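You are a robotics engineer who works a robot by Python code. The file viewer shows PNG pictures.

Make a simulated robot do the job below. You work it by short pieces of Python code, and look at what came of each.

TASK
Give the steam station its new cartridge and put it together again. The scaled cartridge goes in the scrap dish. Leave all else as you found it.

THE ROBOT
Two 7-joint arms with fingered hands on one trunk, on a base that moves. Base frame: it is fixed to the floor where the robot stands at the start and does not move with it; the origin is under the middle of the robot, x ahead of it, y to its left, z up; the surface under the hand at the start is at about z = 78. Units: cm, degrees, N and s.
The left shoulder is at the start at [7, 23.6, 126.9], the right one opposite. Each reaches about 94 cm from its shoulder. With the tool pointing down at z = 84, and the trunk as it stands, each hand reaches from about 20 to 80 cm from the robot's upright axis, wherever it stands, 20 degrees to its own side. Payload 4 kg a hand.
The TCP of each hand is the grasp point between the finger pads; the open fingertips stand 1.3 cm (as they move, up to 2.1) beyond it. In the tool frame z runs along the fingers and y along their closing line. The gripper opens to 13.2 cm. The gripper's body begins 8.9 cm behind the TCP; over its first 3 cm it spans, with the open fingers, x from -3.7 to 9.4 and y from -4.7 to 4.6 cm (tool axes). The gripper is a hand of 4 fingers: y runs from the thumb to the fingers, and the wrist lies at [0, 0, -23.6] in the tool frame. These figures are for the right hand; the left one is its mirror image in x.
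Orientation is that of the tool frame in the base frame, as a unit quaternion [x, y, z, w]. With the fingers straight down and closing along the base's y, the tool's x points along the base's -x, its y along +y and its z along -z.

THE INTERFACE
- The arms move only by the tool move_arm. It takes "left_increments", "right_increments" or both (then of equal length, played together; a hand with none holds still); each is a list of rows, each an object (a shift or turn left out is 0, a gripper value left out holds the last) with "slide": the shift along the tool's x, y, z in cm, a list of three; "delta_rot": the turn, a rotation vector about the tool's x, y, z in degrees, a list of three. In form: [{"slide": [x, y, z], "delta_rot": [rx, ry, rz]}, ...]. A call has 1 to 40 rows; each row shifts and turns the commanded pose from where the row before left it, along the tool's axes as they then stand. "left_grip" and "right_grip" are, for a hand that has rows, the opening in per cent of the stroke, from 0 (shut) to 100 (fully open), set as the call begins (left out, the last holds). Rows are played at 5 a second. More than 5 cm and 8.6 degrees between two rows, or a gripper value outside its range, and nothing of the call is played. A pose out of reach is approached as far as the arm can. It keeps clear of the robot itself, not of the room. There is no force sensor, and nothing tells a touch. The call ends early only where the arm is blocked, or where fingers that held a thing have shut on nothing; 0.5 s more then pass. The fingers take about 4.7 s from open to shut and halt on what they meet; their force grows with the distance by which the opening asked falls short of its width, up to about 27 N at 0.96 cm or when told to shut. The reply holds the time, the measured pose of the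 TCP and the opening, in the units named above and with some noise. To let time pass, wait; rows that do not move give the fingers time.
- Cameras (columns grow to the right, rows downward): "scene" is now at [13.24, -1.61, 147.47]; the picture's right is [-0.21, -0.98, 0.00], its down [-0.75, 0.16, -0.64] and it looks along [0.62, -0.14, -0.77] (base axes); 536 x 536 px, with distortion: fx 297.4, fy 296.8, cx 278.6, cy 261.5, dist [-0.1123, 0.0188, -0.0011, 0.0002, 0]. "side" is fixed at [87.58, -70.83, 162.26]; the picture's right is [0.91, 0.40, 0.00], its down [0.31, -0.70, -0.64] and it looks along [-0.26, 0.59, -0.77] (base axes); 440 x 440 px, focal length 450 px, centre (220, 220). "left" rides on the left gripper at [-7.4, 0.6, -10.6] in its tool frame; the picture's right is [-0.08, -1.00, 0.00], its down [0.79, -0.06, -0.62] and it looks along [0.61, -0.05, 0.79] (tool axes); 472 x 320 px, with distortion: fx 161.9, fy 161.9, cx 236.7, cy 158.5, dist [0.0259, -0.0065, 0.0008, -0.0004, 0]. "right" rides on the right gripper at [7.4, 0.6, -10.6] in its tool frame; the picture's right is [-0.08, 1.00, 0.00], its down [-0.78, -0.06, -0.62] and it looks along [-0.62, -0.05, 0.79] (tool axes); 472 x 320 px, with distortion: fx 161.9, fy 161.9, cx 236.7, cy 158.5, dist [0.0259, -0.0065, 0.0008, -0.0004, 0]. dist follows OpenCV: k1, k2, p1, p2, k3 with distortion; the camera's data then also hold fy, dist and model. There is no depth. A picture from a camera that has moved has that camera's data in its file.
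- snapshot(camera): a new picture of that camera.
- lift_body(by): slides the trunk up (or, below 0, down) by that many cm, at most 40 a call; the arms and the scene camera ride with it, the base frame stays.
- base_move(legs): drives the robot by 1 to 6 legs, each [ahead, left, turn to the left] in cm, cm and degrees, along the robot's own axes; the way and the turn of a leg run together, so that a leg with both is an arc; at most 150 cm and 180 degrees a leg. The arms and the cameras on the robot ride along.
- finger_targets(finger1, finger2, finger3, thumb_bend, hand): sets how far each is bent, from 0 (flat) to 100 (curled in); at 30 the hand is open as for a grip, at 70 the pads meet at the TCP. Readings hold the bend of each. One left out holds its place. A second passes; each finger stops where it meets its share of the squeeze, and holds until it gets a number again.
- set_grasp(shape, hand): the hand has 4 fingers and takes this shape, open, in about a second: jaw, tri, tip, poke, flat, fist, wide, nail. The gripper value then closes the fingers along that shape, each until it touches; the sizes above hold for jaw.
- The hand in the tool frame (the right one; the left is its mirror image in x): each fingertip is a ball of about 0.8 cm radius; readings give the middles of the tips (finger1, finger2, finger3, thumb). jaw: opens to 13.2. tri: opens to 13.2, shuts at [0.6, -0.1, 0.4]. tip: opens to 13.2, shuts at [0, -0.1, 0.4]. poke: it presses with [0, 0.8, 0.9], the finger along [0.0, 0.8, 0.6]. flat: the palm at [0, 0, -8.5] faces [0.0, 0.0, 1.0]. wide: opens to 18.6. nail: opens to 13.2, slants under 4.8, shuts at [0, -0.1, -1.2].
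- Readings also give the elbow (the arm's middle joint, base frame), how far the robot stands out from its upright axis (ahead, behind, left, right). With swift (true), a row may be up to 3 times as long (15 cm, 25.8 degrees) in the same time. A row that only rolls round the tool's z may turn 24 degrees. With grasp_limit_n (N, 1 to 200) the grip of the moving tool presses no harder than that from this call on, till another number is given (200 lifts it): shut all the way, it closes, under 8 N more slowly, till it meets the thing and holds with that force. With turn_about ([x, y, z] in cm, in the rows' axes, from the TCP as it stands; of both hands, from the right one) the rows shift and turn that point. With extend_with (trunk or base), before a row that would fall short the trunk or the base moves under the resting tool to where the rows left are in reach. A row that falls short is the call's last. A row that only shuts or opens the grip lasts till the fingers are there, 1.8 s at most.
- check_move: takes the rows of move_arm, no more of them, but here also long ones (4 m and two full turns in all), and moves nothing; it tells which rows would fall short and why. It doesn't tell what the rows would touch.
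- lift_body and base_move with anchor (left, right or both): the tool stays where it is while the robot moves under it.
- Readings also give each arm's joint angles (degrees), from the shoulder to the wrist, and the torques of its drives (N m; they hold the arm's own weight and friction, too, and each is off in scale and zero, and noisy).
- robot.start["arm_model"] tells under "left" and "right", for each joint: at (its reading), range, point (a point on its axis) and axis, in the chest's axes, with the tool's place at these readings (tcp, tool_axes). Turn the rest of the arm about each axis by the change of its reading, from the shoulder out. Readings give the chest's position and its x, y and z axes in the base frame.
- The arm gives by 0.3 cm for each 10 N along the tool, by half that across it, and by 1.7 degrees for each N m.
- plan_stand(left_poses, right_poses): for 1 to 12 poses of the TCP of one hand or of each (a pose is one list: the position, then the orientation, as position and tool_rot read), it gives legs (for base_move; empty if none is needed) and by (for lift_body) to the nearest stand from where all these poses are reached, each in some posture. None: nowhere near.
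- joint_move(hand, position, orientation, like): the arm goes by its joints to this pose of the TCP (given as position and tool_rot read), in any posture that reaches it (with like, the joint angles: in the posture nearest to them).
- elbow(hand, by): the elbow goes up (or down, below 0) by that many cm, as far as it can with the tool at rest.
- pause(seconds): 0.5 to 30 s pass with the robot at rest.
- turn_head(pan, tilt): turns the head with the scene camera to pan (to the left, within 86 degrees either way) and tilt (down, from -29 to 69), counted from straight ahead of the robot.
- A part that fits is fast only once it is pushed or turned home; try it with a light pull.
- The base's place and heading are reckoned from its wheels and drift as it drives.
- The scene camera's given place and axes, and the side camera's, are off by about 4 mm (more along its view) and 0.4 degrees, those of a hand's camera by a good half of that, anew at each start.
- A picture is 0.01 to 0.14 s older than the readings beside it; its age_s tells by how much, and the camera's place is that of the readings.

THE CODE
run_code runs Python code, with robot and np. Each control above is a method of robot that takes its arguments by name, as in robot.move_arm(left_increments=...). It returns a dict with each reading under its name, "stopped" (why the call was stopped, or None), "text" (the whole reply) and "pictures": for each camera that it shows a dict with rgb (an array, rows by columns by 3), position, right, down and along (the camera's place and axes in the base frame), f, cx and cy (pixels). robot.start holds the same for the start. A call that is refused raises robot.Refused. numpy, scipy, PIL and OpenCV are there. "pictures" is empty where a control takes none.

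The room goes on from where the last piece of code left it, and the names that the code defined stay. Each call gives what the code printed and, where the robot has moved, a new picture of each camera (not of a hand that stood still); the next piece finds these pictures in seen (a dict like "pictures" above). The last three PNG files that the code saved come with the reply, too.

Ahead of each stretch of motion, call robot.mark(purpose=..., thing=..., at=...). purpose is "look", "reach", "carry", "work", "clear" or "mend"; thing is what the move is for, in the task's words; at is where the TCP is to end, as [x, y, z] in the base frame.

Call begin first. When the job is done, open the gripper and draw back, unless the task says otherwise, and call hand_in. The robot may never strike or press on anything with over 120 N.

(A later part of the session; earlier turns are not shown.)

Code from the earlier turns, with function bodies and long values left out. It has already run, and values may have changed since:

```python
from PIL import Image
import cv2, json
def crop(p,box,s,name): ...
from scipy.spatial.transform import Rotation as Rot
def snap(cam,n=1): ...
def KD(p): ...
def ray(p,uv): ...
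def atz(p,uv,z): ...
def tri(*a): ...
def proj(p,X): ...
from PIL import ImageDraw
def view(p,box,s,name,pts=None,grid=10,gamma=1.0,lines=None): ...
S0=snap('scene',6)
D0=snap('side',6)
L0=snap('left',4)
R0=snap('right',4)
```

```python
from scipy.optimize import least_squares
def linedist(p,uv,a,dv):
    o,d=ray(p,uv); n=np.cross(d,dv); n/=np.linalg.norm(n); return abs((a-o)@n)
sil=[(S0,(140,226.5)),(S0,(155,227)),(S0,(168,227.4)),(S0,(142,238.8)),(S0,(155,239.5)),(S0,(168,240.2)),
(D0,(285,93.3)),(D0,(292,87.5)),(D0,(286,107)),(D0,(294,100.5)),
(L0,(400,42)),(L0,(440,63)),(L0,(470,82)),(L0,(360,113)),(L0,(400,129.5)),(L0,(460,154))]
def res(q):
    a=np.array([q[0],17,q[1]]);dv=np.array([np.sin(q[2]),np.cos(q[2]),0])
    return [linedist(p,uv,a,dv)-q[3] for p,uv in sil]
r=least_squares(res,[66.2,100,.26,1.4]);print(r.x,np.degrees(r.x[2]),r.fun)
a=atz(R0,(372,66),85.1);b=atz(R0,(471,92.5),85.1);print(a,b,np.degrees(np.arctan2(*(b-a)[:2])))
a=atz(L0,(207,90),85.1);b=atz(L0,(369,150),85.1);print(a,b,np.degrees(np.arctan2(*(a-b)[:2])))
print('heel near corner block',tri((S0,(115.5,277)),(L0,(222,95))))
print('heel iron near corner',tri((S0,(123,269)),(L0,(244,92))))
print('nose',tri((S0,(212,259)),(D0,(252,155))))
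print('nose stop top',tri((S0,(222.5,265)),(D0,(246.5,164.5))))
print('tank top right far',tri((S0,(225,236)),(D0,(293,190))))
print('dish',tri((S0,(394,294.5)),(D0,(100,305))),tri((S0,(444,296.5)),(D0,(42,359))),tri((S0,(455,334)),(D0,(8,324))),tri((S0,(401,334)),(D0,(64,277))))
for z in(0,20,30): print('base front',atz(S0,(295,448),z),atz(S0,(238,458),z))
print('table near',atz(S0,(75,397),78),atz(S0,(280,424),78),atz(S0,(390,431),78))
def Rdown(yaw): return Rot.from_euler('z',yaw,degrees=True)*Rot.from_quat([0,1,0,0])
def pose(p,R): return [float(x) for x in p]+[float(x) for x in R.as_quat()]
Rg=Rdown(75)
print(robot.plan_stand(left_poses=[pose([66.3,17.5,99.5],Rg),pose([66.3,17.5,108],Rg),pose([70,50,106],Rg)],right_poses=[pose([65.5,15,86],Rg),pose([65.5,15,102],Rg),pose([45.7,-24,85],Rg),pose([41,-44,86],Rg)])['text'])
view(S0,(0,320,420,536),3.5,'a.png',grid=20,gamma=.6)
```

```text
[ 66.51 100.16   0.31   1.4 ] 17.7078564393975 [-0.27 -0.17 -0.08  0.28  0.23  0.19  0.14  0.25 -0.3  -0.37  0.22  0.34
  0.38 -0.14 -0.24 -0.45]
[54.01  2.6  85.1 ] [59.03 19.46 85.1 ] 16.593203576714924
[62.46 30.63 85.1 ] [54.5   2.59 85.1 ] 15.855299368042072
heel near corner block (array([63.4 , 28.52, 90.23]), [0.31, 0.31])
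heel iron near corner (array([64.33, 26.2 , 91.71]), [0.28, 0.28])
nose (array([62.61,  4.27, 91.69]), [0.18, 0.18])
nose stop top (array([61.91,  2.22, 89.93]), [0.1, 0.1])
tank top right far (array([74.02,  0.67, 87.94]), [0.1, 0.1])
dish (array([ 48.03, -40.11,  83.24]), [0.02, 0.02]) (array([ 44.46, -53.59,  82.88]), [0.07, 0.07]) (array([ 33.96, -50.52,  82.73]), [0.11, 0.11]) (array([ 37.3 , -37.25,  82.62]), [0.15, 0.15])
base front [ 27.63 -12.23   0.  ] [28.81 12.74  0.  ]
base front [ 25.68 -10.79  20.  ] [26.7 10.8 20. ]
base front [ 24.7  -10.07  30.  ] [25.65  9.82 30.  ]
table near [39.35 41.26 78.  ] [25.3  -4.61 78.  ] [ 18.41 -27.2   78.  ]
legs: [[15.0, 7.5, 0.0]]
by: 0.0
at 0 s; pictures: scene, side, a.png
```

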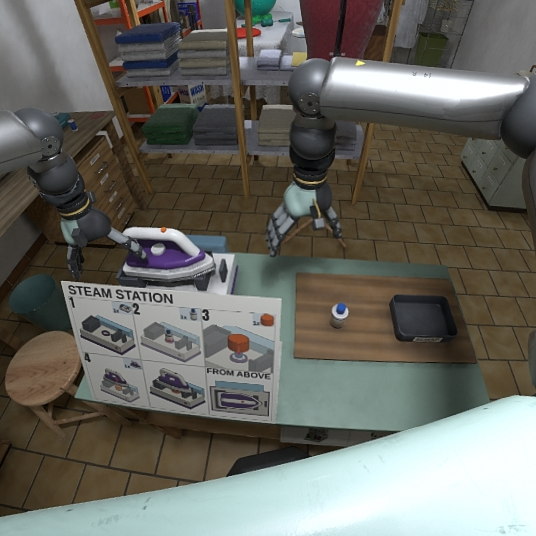

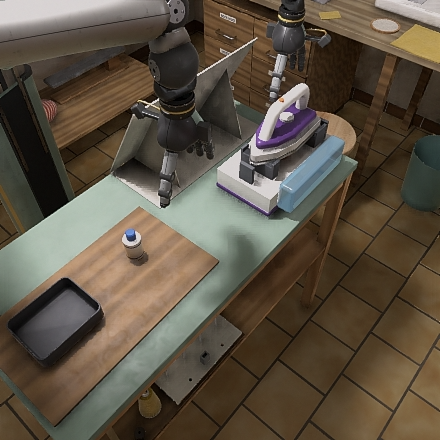

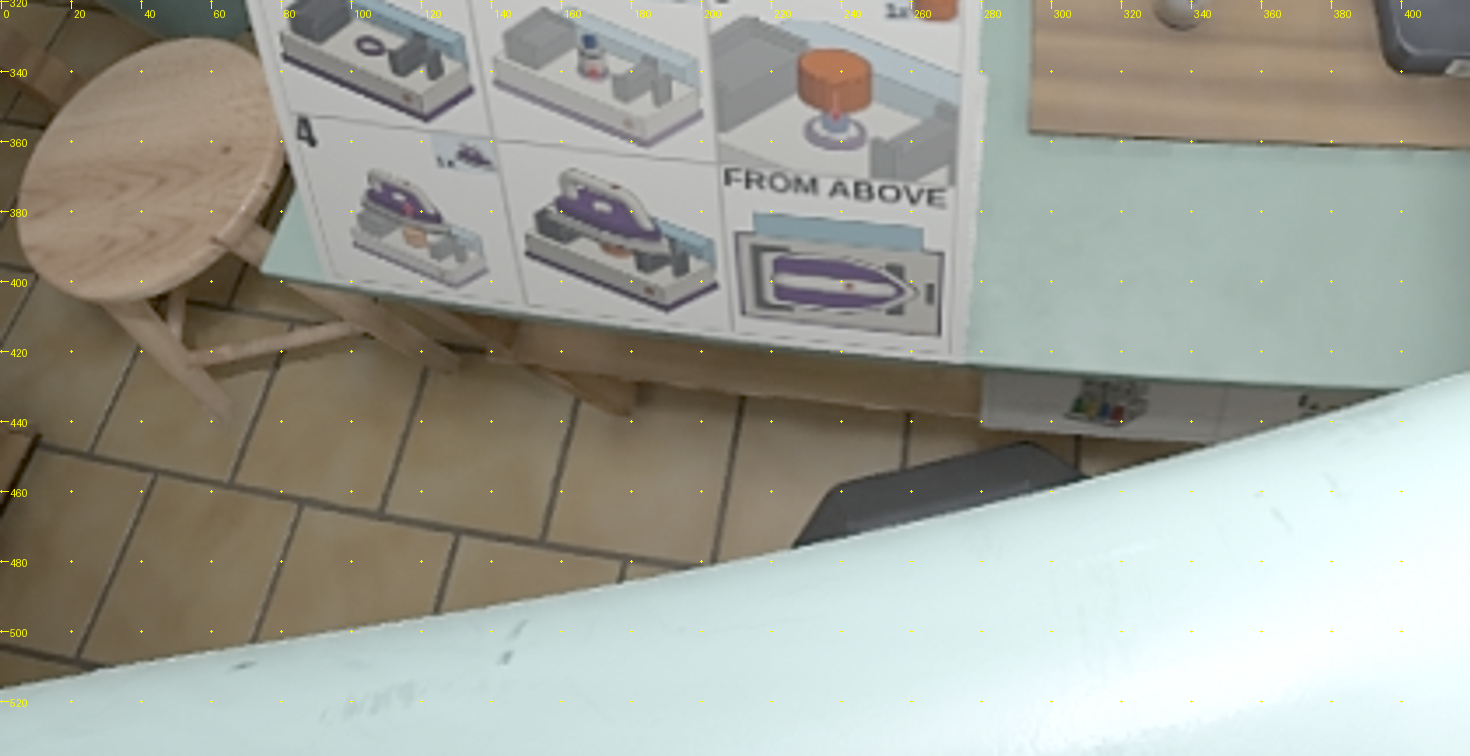

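```python
AM=robot.start['arm_model']
def fk(h,q):
    m=AM[h];R=np.eye(3);t=np.zeros(3);el=None
    for i in range(7):
        p=np.array(m['point'][i]);Ri=Rot.from_rotvec(np.array(m['axis'][i])*np.radians(q[i]-m['at'][i])).as_matrix()
        if i==3: el=R@p+t
        t=t+R@(p-Ri@p);R=R@Ri
    return R@np.array(m['tcp'])+t,R@np.array(m['tool_axes']).T,el
def ik(h,p,R,chest,q0=None):
    m=AM[h];rg=np.array(m['range']);q0=np.array(m['at']) if q0 is None else q0
    def f(q):
        a,b,_=fk(h,q)
        mar=np.minimum(q-rg[:,0],rg[:,1]-q)
        return np.r_[a+chest-p,20*Rot.from_matrix(b@R.as_matrix().T).as_rotvec(),.0003*(q-q0),.003*np.maximum(0,15-mar)]
    r=least_squares(f,np.clip(q0,rg[:,0]+.1,rg[:,1]-.1),bounds=(rg[:,0],rg[:,1]))
    return r.x.round(0),round(float(np.linalg.norm(r.fun[:6])),2),(fk(h,r.x)[2]+chest).round(0)
Rg=Rdown(74)
for dz in(0,6):
  ch=np.array([5.3,18,127+dz]);print(ch)
  for h,p in[('left',[66.3,17.5,99.5]),('left',[66.3,17.5,107]),('left',[66,50,107]),('right',[65.5,15,86]),('right',[65.5,15,102]),('right',[55,-15,102]),('right',[45.7,-24,85]),('right',[45.7,-24,95]),('right',[41,-44,86]),('right',[41,-44,95]),('right',[58,-12,80])]:
    print(h,p,*ik(h,np.array(p),Rg,ch))
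```

```text
[  5.3  18.  127. ]
left [66.3, 17.5, 99.5] [ 108.   -3. -121.   62.  -70.   31.  -40.] 0.0 [ 45.  37. 137.]
left [66.3, 17.5, 107] [ 118.   -5. -125.   62.  -70.   41.  -40.] 0.0 [ 43.  36. 142.]
left [66, 50, 107] [ 124.   32. -134.   78.  -72.   33.  -66.] 0.0 [ 38.  58. 143.]
right [65.5, 15, 86] [  97.   -0. -128.   65.  -58.   22.   -5.] 0.0 [ 46.  -3. 130.]
right [65.5, 15, 102] [ 113.    3. -121.   71.  -69.   31.   -6.] 0.0 [ 44.  -5. 139.]
right [55, -15, 102] [ 129.   50. -133.  108.  -71.   19.  -22.] 0.0 [ 32. -31. 140.]
right [45.7, -24, 85] [  99.   74. -122.  112.  -68.   -6.  -38.] 0.0 [ 24. -38. 127.]
right [45.7, -24, 95] [ 127.   75. -135.  118.  -78.    4.  -34.] 0.0 [ 22. -39. 132.]
right [41, -44, 86] [  94.   91. -112.   90.  -72.    0.  -75.] 0.0 [ 14. -40. 126.]
right [41, -44, 95] [  4. 105. -22.  96. -70.  13. -69.] 0.0 [ 14. -40. 135.]
right [58, -12, 80] [  96.   40. -130.   91.  -54.    4.  -24.] 0.0 [ 40. -26. 128.]
[  5.3  18.  133. ]
left [66.3, 17.5, 99.5] [ 100.   -3. -118.   60.  -70.   24.  -42.] 0.0 [ 46.  37. 138.]
left [66.3, 17.5, 107] [ 110.   -3. -121.   63.  -70.   33.  -40.] 0.0 [ 45.  37. 144.]
left [66, 50, 107] [ 117.   35. -131.   79.  -70.   26.  -65.] 0.0 [ 39.  59. 145.]
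right [65.5, 15, 86] [  91.   -3. -132.   59.  -53.   21.   -5.] 0.0 [ 46.  -1. 132.]
right [65.5, 15, 102] [ 107.    3. -122.   70.  -66.   26.   -6.] 0.0 [ 46.  -5. 142.]
right [55, -15, 102] [ 118.   52. -129.  107.  -69.   12.  -23.] 0.0 [ 33. -31. 142.]
right [45.7, -24, 85] [  95.   69. -130.  107.  -56.   -8.  -39.] 0.0 [ 27. -37. 132.]
right [45.7, -24, 95] [ 114.   74. -132.  115.  -70.   -2.  -36.] 0.0 [ 23. -38. 136.]
right [41, -44, 86] [  93.   86. -124.   86.  -59.    2.  -74.] 0.0 [ 17. -40. 132.]
right [41, -44, 95] [ 81.  92. -93.  91. -78.   0. -75.] 0.0 [ 14. -40. 133.]
right [58, -12, 80] [  88.   37. -132.   84.  -47.    3.  -25.] 0.0 [ 41. -24. 130.]
at 0 s; pictures: none, as the robot has not moved
```

```python
ST=dict(robot.start)
def upd(r,show=True):
    ST.update({k:v for k,v in r.items() if k not in('pictures','text')})
    if show:
        print('stopped:',r['stopped'],'t',r.get('clock'))
        for h in('left','right'):
            if h+'_position' in r:
                print(h,r[h+'_position'],(Rot.from_quat(r[h+'_tool_rot'])*Rot.from_quat([0,1,0,0]).inv()).as_euler('xyz',degrees=True),'open',r.get(h+'_opening'),'bend',r.get(h+'_bend'),'\n   q',r.get(h+'_joint angles'),'tq',r.get(h+'_joint torques'),'\n   tips',r.get(h+'_fingertips'))
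        print(r.get('robot x, y, heading'),r.get('chest position'))
    return r
robot.mark(purpose='reach',thing='steam station',at=[61.8,26.5,105.1])
r=upd(robot.lift_body(by=7),False)
r=upd(robot.base_move(legs=[[4.6,18,0]],anchor='both'))
print(r['text'])
```

```text
stopped: None t 5.9
left [61.67, 26.74, 105.11] [0.11 0.11 0.23] open 13.17 bend [30.0, 30.0, 30.0, 30.0] 
   q [106.0, 17.3, -110.4, 86.5, -75.4, 16.1, -111.4] tq [24.03, -2.18, 7.43, -2.64, 0.15, 0.4, -0.06] 
   tips [[-2.38, 7.39, 0.47], [0.0, 7.4, 0.46], [2.26, 7.32, 0.5], [-0.02, -7.61, 0.42]]
right [55.81, -16.71, 108.26] [0.   0.   0.23] open 13.22 bend [30.0, 30.0, 30.0, 30.0] 
   q [115.2, 56.3, -114.2, 103.5, -84.0, 12.5, 45.0] tq [14.72, -4.85, 8.5, -0.57, -0.14, 0.16, -0.08] 
   tips [[2.31, 7.45, 0.48], [-0.06, 7.42, 0.51], [-2.31, 7.44, 0.48], [-0.05, -7.5, 0.4]]
[4.42, 18.2, -0.0] [5.21, 18.16, 134.02]
clock: 5.9
left_position: [61.67, 26.74, 105.11]
left_tool_rot: [-0.002, 1.0, 0.001, -0.001]
left_opening: 13.17
left_shape: jaw
left_bend: [30.0, 30.0, 30.0, 30.0]
left_fingertips: [[-2.38, 7.39, 0.47], [0.0, 7.4, 0.46], [2.26, 7.32, 0.5], [-0.02, -7.61, 0.42]]
left_joint angles: [106.0, 17.3, -110.4, 86.5, -75.4, 16.1, -111.4]
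left_joint torques: [24.03, -2.18, 7.43, -2.64, 0.15, 0.4, -0.06]
left_elbow: [44.35, 49.2, 142.0]
right_position: [55.81, -16.71, 108.26]
right_tool_rot: [-0.002, 1.0, 0.0, 0.0]
right_opening: 13.22
right_shape: jaw
right_bend: [30.0, 30.0, 30.0, 30.0]
right_fingertips: [[2.31, 7.45, 0.48], [-0.06, 7.42, 0.51], [-2.31, 7.44, 0.48], [-0.05, -7.5, 0.4]]
right_joint angles: [115.2, 56.3, -114.2, 103.5, -84.0, 12.5, 45.0]
right_joint torques: [14.72, -4.85, 8.5, -0.57, -0.14, 0.16, -0.08]
right_elbow: [31.99, -32.46, 141.85]
trunk travel left (down, up): [-82.0, 12.0]
robot x, y, heading: [4.42, 18.2, -0.0]
stands out: [67.1, 28.8, 38.6, 59.1]
chest position: [5.21, 18.16, 134.02]
chest axes: [[1.0, 0.0026, -0.0038], [-0.0026, 1.0, 0.0015], [0.0038, -0.0015, 1.0]]
head pan, tilt: [-12.2, 50.0]
at 6 s; pictures: scene, right, left, side
```

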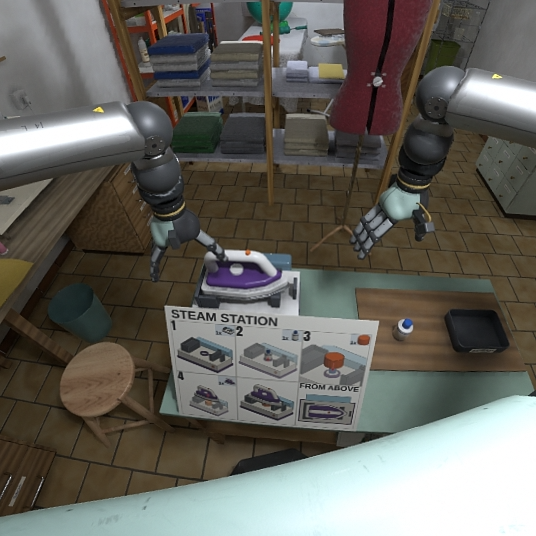

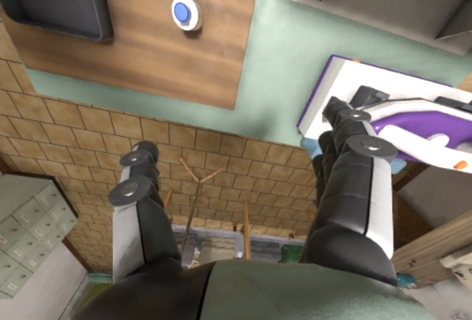

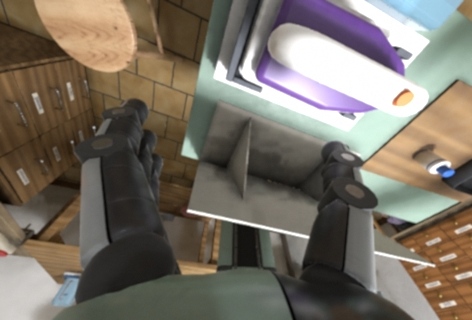

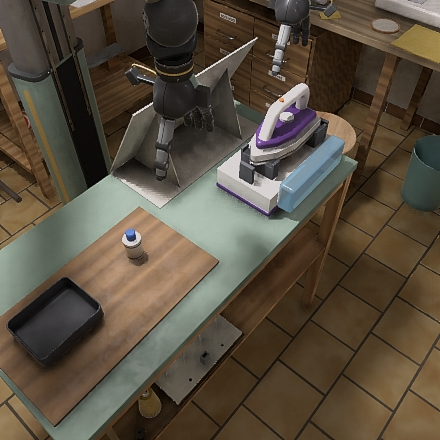

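```python
S1=snap('scene',6);D1=snap('side',4);L1=snap('left',4);R1=snap('right',4)
def blob(p,box,cond):
    a=p['rgb'][box[1]:box[3],box[0]:box[2]].astype(float);m=cond(a[...,0],a[...,1],a[...,2]);v,u=np.nonzero(m);return (u.mean()+box[0],v.mean()+box[1])
org=lambda r,g,b:(r>b+60)&(r>g+25)&(r>140)
b=[(S1,blob(S1,(240,245,255,260),org)),(D1,blob(D1,(275,94,288,105),org)),(L1,blob(L1,(388,85,418,112),org)),(R1,blob(R1,(452,155,472,175),org))]
print([x[1] for x in b]);print(tri(*b),tri(b[0],b[2]),tri(b[2],b[3]),tri(b[0],b[1]))
view(S1,(180,235,310,320),11,'a.png',gamma=.8)
view(L1,(190,0,472,160),5,'b.png',gamma=1.3)
view(R1,(280,40,472,200),7,'c.png',gamma=1.2)
```

```text
[(np.float64(247.47058823529412), np.float64(251.52941176470588)), (np.float64(280.8125), np.float64(99.3125)), (np.float64(403.41964285714283), np.float64(98.37053571428571)), (np.float64(460.65263157894736), np.float64(164.8736842105263))]
(array([ 65.44,  13.51, 101.58]), [0.33, 0.18, 0.33, 0.26]) (array([ 65.52,  13.67, 101.8 ]), [0.28, 0.28]) (array([ 65.44,  13.12, 101.5 ]), [0.14, 0.14]) (array([ 65.29,  13.78, 101.58]), [0.12, 0.12])
at 6 s; pictures: a.png, b.png, c.png
```

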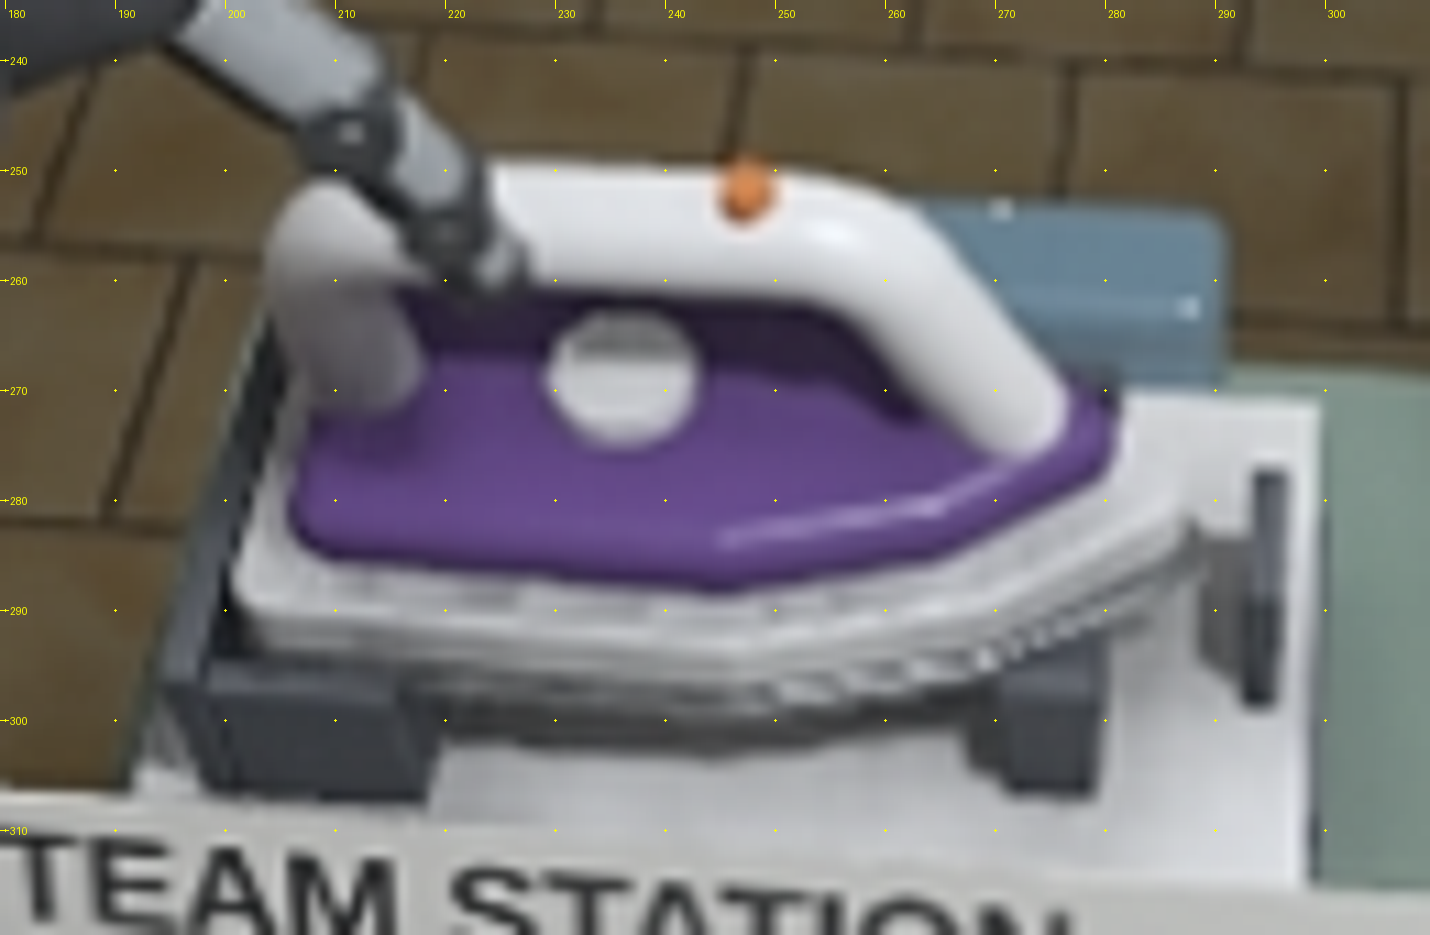

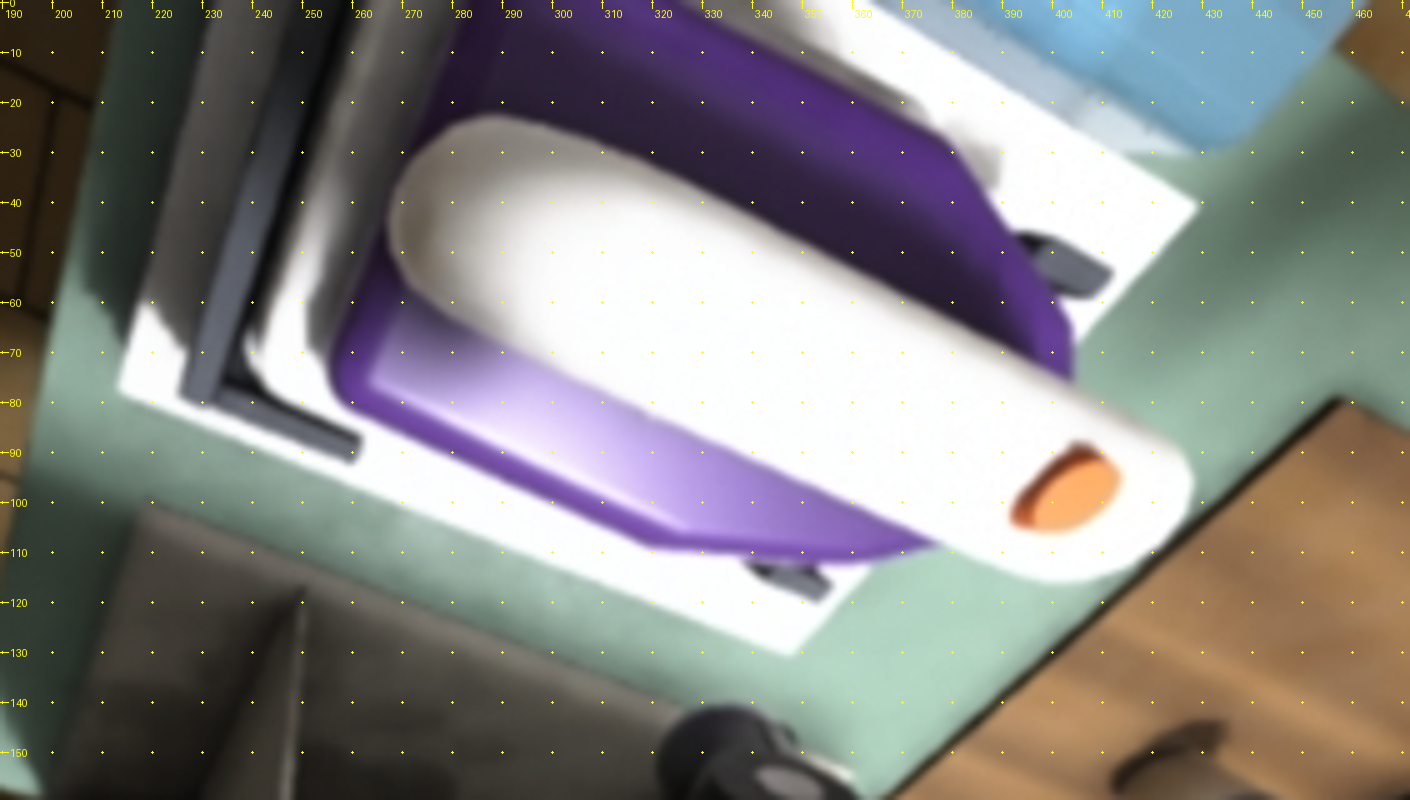

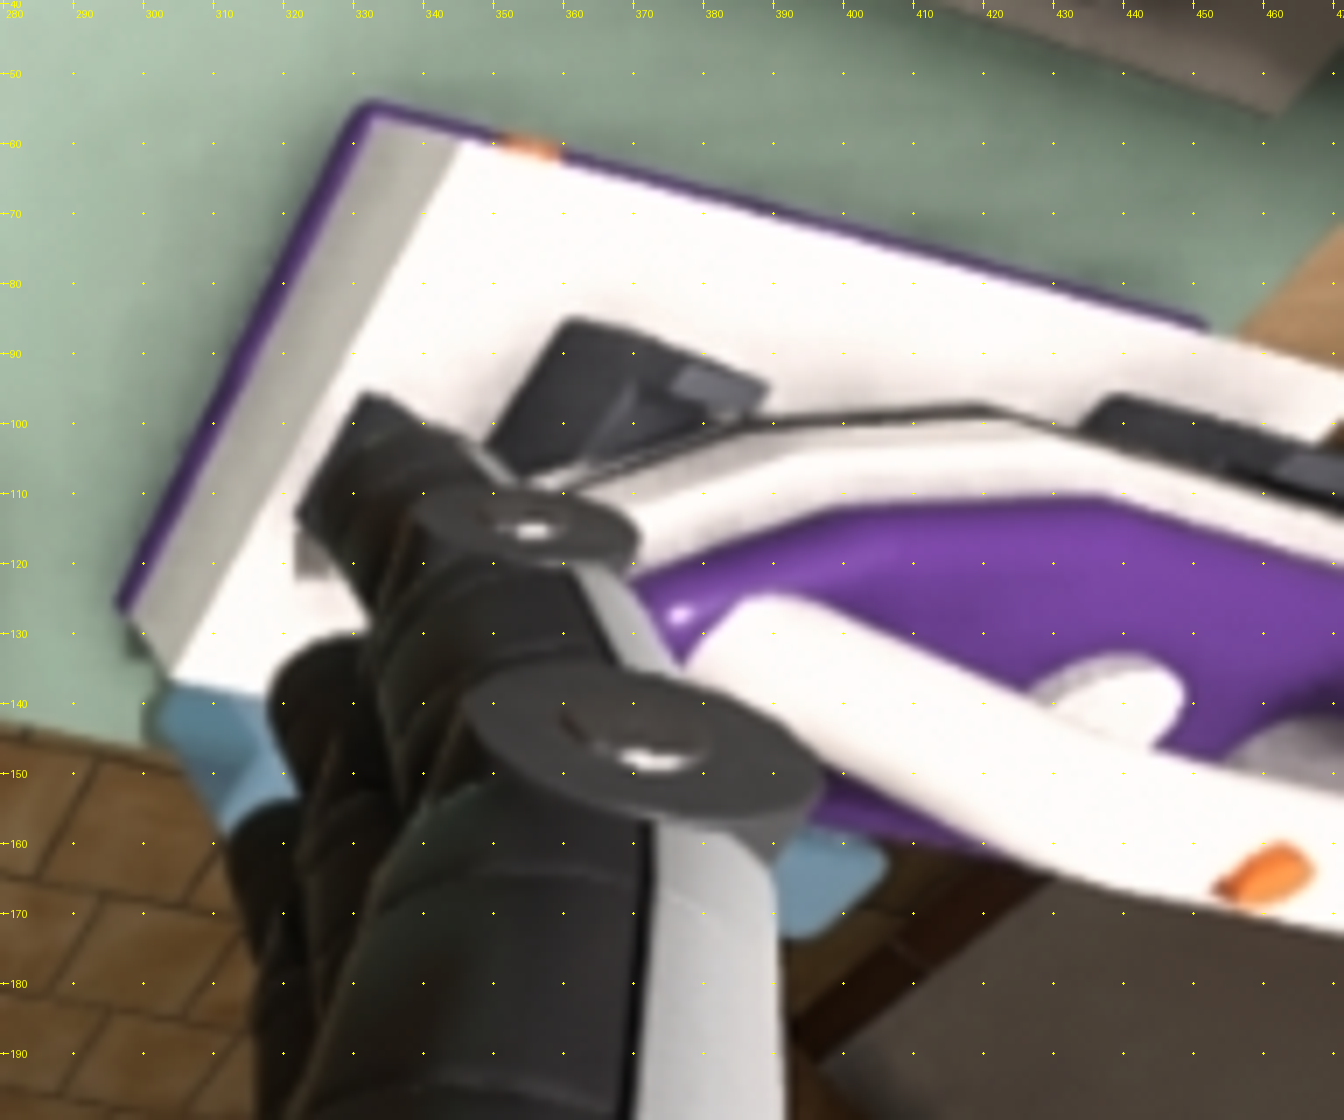

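```python
sil2=sil+[(S1,(228,249.2)),(S1,(240,249.6)),(S1,(230,261)),(S1,(245,261.6)),(L1,(330,38)),(L1,(360,53.5)),(L1,(390,69)),(L1,(310,78)),(L1,(340,92)),(L1,(370,105.5)),(R1,(452,149)),(R1,(470,153.5)),(R1,(470,172.5))]
def res(q):
    a=np.array([q[0],17,q[1]]);dv=np.array([np.sin(q[2]),np.cos(q[2]),0]);out=[]
    for p,uv in sil2:
        o,d=ray(p,uv);n=np.cross(d,dv);n/=np.linalg.norm(n)
        out.append(abs((a-o)@n)-np.hypot(q[3]*np.hypot(n[0],n[1]),q[4]*n[2]))
    return out
r=least_squares(res,[66.2,100,.26,1.6,1.2]);print(r.x,np.degrees(r.x[2]),r.fun)
from scipy.spatial.transform import Slerp
def cur(h): return np.array(ST[h+'_position'],float),Rot.from_quat(ST[h+'_tool_rot'])
def path(p0,R0,pts,R1=None,step=3.0,rstep=7.,rad=4.,n=None,rspan=(0,1)):
    P=[np.array(p0,float)]+[np.array(p,float) for p in pts];Q=[P[0]]
    for i in range(1,len(P)-1):
        a,b,c=P[i-1:i+2];la,lc=np.linalg.norm(a-b),np.linalg.norm(c-b);k=min(rad,la*.5,lc*.5)
        A=b+(a-b)/la*k;C=b+(c-b)/lc*k
        Q+=[(1-t)**2*A+2*t*(1-t)*b+t*t*C for t in np.linspace(0,1,12)]
    Q=np.array(Q+[P[-1]]);s=np.r_[0,np.cumsum(np.linalg.norm(np.diff(Q,axis=0),axis=1))]
    R1=R0 if R1 is None else R1;ang=np.degrees((R0.inv()*R1).magnitude())
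    if n is None: n=int(np.ceil(max(s[-1]/step,ang/rstep/(rspan[1]-rspan[0]),1)))+1
    w=np.ones(n)
    if n>2: w[0]=w[-1]=.5
    t=np.cumsum(w)/w.sum();sl=Slerp([0,1],Rot.concatenate([R0,R1]))
    return [(np.array([np.interp(x*s[-1],s,Q[:,k]) for k in range(3)]),sl(np.clip((x-rspan[0])/(rspan[1]-rspan[0]),0,1))) for x in t]
def torows(p,R,poses):
    out=[]
    for q,S in poses:
        out.append(dict(slide=[float(x) for x in R.inv().apply(q-p)],delta_rot=[float(x) for x in (R.inv()*S).as_rotvec(degrees=True)]));p,R=q,S
    return out
def rows(h,pts,R1=None,**k):
    p,R=cur(h);return torows(p,R,path(p,R,pts,R1,**k))
ZERO=dict(slide=[0,0,0],delta_rot=[0,0,0])
th=np.radians(16.2);U=np.array([np.sin(th),np.cos(th),0]);V=np.array([np.cos(th),-np.sin(th),0]);Z=np.array([0,0,1.])
Rg=Rdown(90-16.2)
GI=np.array([65.42,13.5,0])+2.9*U
lr=rows('left',[GI+105.2*Z],Rg);rr=rows('right',[[59.5,-7,106]],Rg,n=len(lr));print(GI,len(lr))
print(robot.check_move(left_increments=lr,right_increments=rr)['text'])
```

```text
[ 66.53 100.04   0.3    1.41   1.41] 16.936465847942817 [-0.17 -0.11 -0.05  0.18  0.17  0.16  0.23  0.32 -0.43 -0.47  0.28  0.37
  0.38 -0.15 -0.22 -0.36 -0.23 -0.15  0.26  0.16  0.05  0.11  0.18 -0.06
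 -0.08 -0.13 -0.04 -0.1  -0.09]
[66.23 16.28  0.  ] 12
every row is in reach
left fingertips at the last pose, as now bent (base frame): [[59.6, 20.7, 104.7], [58.9, 18.5, 104.7], [58.3, 16.3, 104.7], [73.3, 14.3, 104.9]]
right fingertips at the last pose, as now bent (base frame): [[51.6, -7.1, 105.6], [52.3, -4.8, 105.6], [52.9, -2.6, 105.6], [66.6, -9.0, 105.7]]
at 6 s; pictures: scene, side
```

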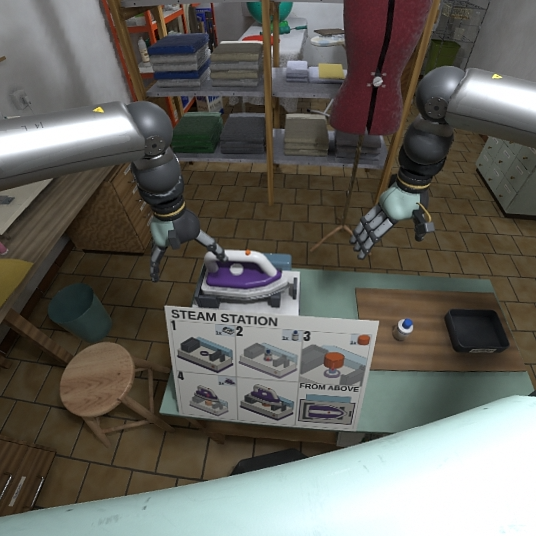

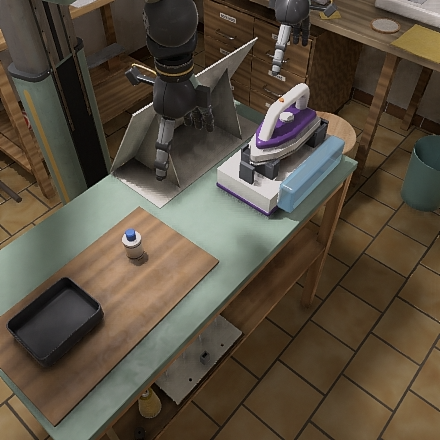

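```python
robot.mark(purpose='reach',thing='iron of the steam station',at=[66.25,16.3,100.2])
r=upd(robot.move_arm(left_increments=lr,right_increments=rr,left_grip=52,right_grip=60))
L2=snap('left',3);R2=snap('right',3)
ax=[GI+100.04*Z+U*t for t in np.linspace(-5,8,14)]
view(L2,(100,0,400,240),4.5,'a.png',gamma=1.1,grid=20,lines=[ax],pts=[[65.44,13.51,101.58]])
view(R2,(100,0,400,240),4.5,'b.png',gamma=1.1,grid=20,lines=[ax],pts=[[65.44,13.51,101.58]])
```

```text
stopped: None t 9.4
left [65.98, 16.3, 105.16] [-0.23 -0.11 73.74] open 6.86 bend [50.0, 50.0, 50.0, 49.0] 
   q [105.8, -4.2, -116.7, 61.1, -72.6, 26.7, -40.7] tq [25.3, 1.06, 5.33, -2.53, 0.14, 0.43, -0.14] 
   tips [[-2.37, 4.21, 0.5], [-0.04, 4.21, 0.56], [2.37, 4.24, 0.52], [0.03, -4.45, 0.41]]
right [59.35, -7.03, 106.19] [ 0.23  0.11 73.74] open 7.91 bend [46.0, 46.0, 46.0, 46.0] 
   q [117.1, 38.7, -124.1, 100.1, -70.5, 17.6, -15.4] tq [17.68, -2.36, 7.74, -0.98, -0.21, 0.05, 0.02] 
   tips [[2.3, 4.67, 0.57], [-0.02, 4.7, 0.51], [-2.3, 4.63, 0.48], [0.0, -4.94, 0.33]]
[4.43, 18.2, -0.0] [5.16, 18.19, 134.11]
at 9 s; pictures: scene, right, left, side, a.png, b.png
```

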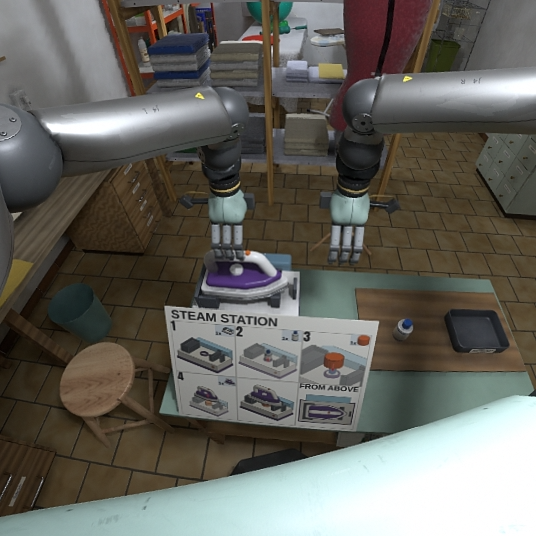

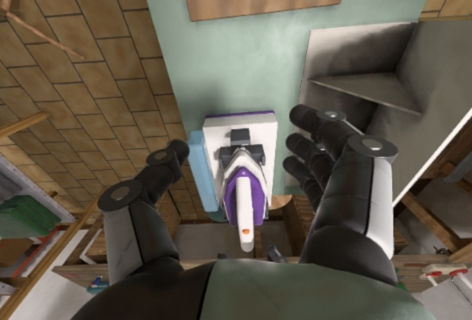

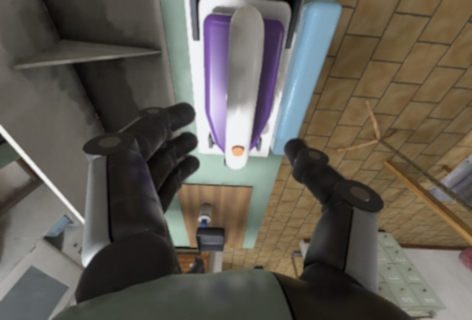

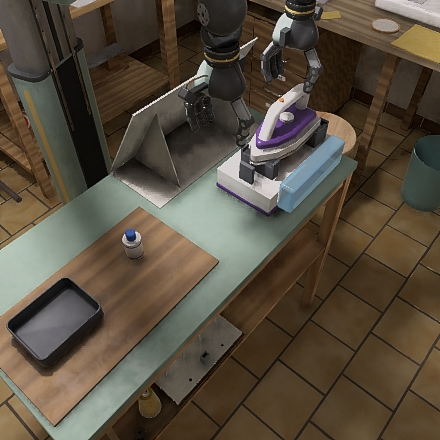

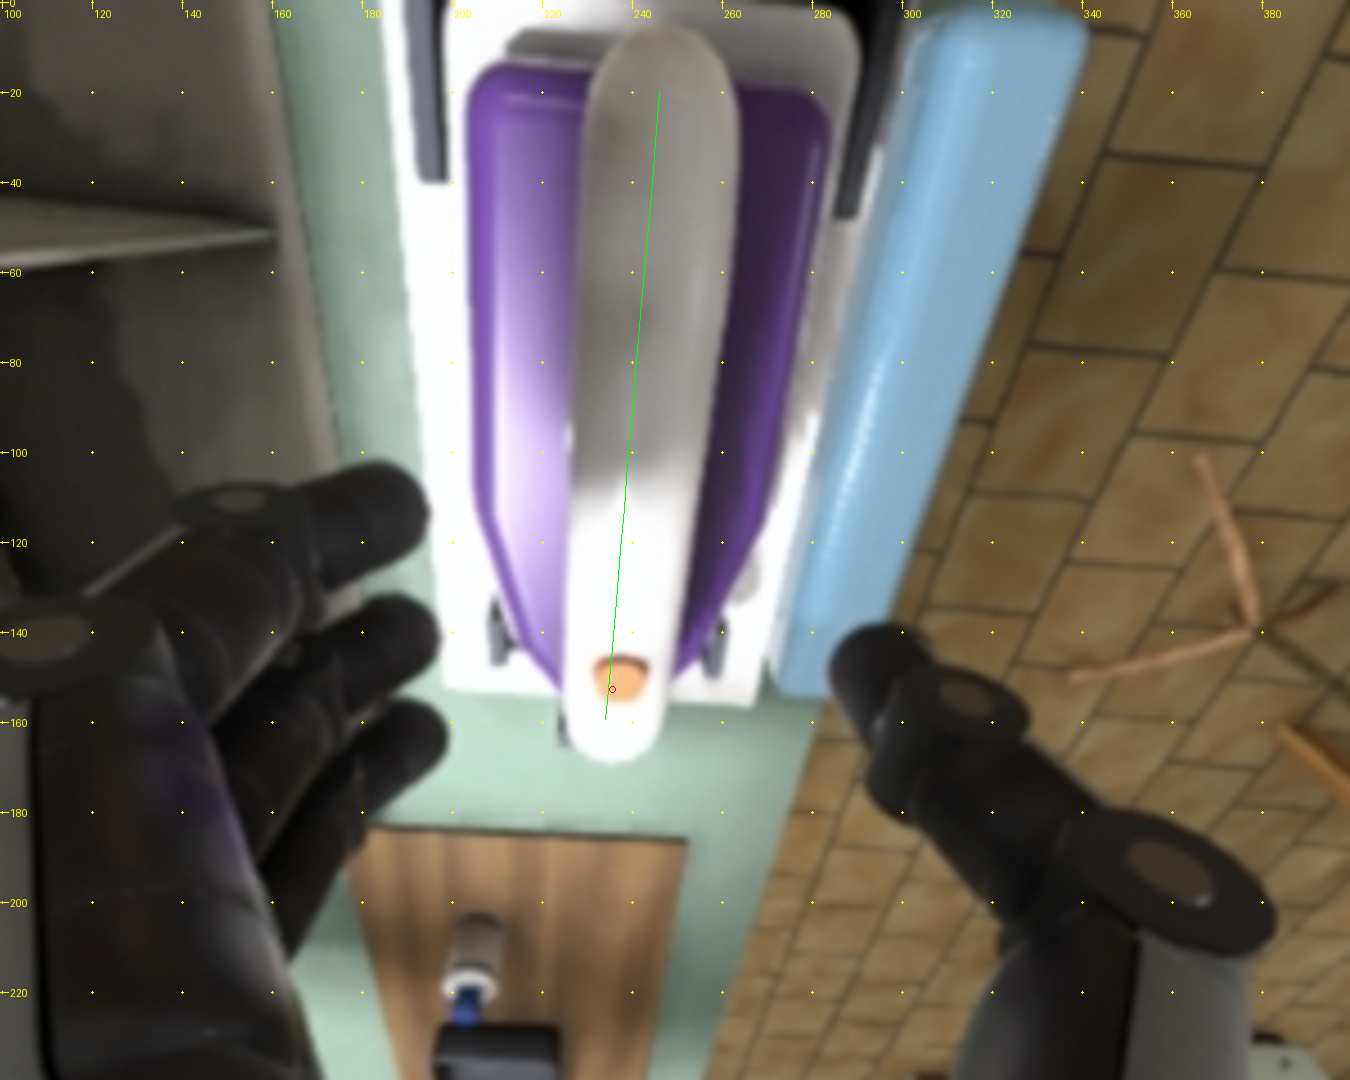

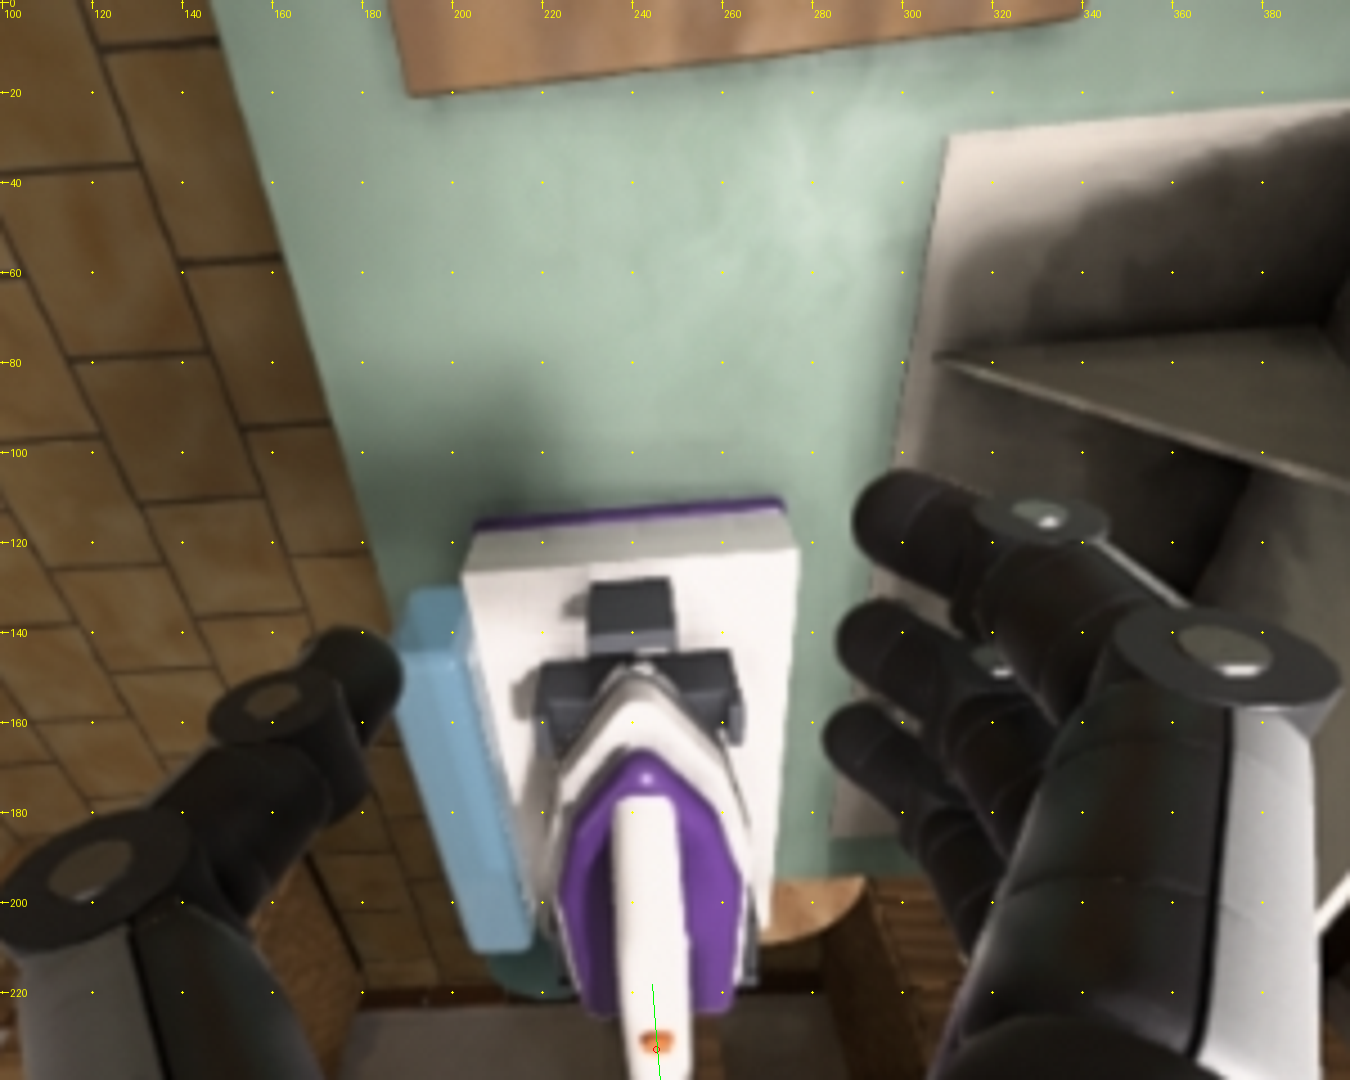

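```python
print(tri((L2,(237.5,151)),(R2,(245.3,231.3)),(L1,(404.5,98.5))))
r=upd(robot.move_arm(left_increments=rows('left',[[66.25,16.25,99.9]],step=2)),False)
r=upd(robot.move_arm(left_increments=[ZERO]*2,left_grip=0))
```

```text
(array([ 65.54,  13.33, 101.47]), [0.27, 0.18, 0.3])
stopped: None t 13.2
left [66.1, 16.4, 99.9] [-0.07 -0.09 73.74] open 2.09 bend [63.0, 63.0, 63.0, 64.0] 
   q [100.4, -5.1, -118.8, 58.8, -69.1, 23.6, -40.7] tq [27.92, 0.05, 5.97, -4.09, 0.55, 0.1, -0.05] 
   tips [[-2.34, 1.98, 0.52], [0.04, 1.97, 0.48], [2.35, 2.09, 0.5], [-0.01, -1.95, 0.22]]
right [59.36, -7.03, 106.2] [ 0.21  0.28 73.58] open 7.91 bend [46.0, 46.0, 46.0, 46.0] 
   q [117.1, 38.7, -124.1, 100.0, -70.5, 17.6, -15.4] tq [17.49, -2.4, 7.8, -1.1, -0.19, 0.13, -0.03] 
   tips [[2.3, 4.67, 0.57], [-0.02, 4.7, 0.51], [-2.3, 4.63, 0.48], [0.0, -4.94, 0.33]]
[4.43, 18.2, -0.0] [5.16, 18.2, 134.11]
at 13 s; pictures: scene, left, side
```

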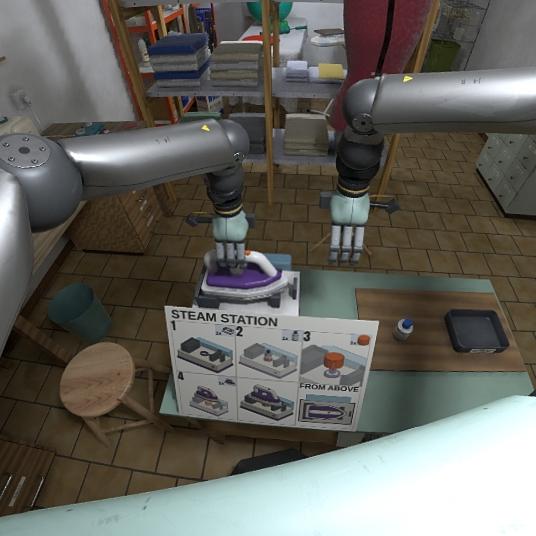

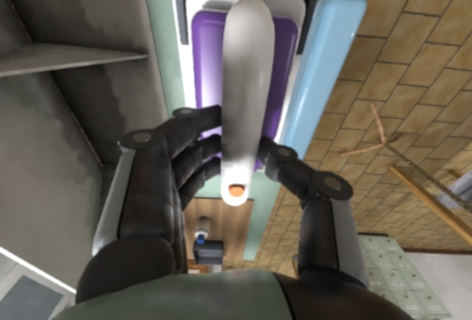

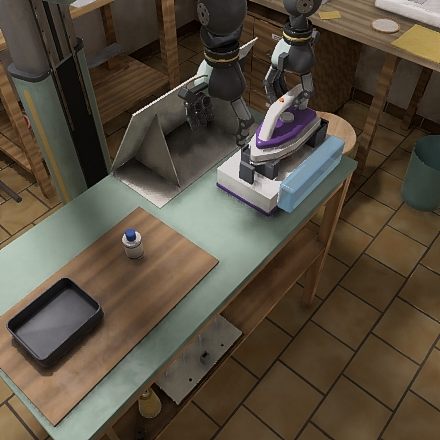

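```python
L3=snap('left',3);D3=snap('side',3);R3=snap('right',3);S3=snap('scene',3)
IRON=cur('left')
robot.mark(purpose='carry',thing='iron of the steam station',at=[66.1,16.4,104])
r=upd(robot.move_arm(left_increments=rows('left',[IRON[0]+4*Z],step=1)))
L4=snap('left',3);D4=snap('side',3);R4=snap('right',3)
def pair(a,b,box,s,name,**k):
    view(a,box,s,'t1.jpg',**k);view(b,box,s,'t2.jpg',**k)
    Image.fromarray(np.hstack([np.array(Image.open('t1.jpg')),np.array(Image.open('t2.jpg'))])).save(name)
pair(L3,L4,(160,0,330,220),4,'a.png',grid=20)
pair(D3,D4,(205,60,360,225),5,'b.png')
pair(R3,R4,(180,100,300,260),6,'c.png')
```

```text
stopped: None t 14.7
left [66.29, 16.37, 103.68] [-0.23 -0.11 73.74] open 1.08 bend [71.0, 71.0, 71.0, 69.0] 
   q [104.1, -4.3, -117.0, 60.2, -71.9, 25.6, -41.0] tq [32.17, 0.67, 7.5, -4.32, 0.09, 0.44, -0.09] 
   tips [[-2.27, 0.73, 0.21], [0.02, 0.84, 0.23], [2.33, 0.78, 0.29], [0.01, -0.62, -0.12]]
right [59.36, -6.84, 105.99] [ 0.3   0.21 73.58] open 7.91 bend [46.0, 46.0, 46.0, 46.0] 
   q [117.2, 38.7, -124.1, 100.2, -70.5, 17.6, -15.3] tq [16.89, -2.97, 7.86, -1.14, -0.23, 0.15, -0.02] 
   tips [[2.3, 4.67, 0.57], [-0.02, 4.7, 0.51], [-2.3, 4.63, 0.48], [0.0, -4.94, 0.33]]
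[4.43, 18.2, -0.0] [5.2, 18.07, 134.06]
at 15 s; pictures: scene, left, side, a.png, b.png, c.png
```

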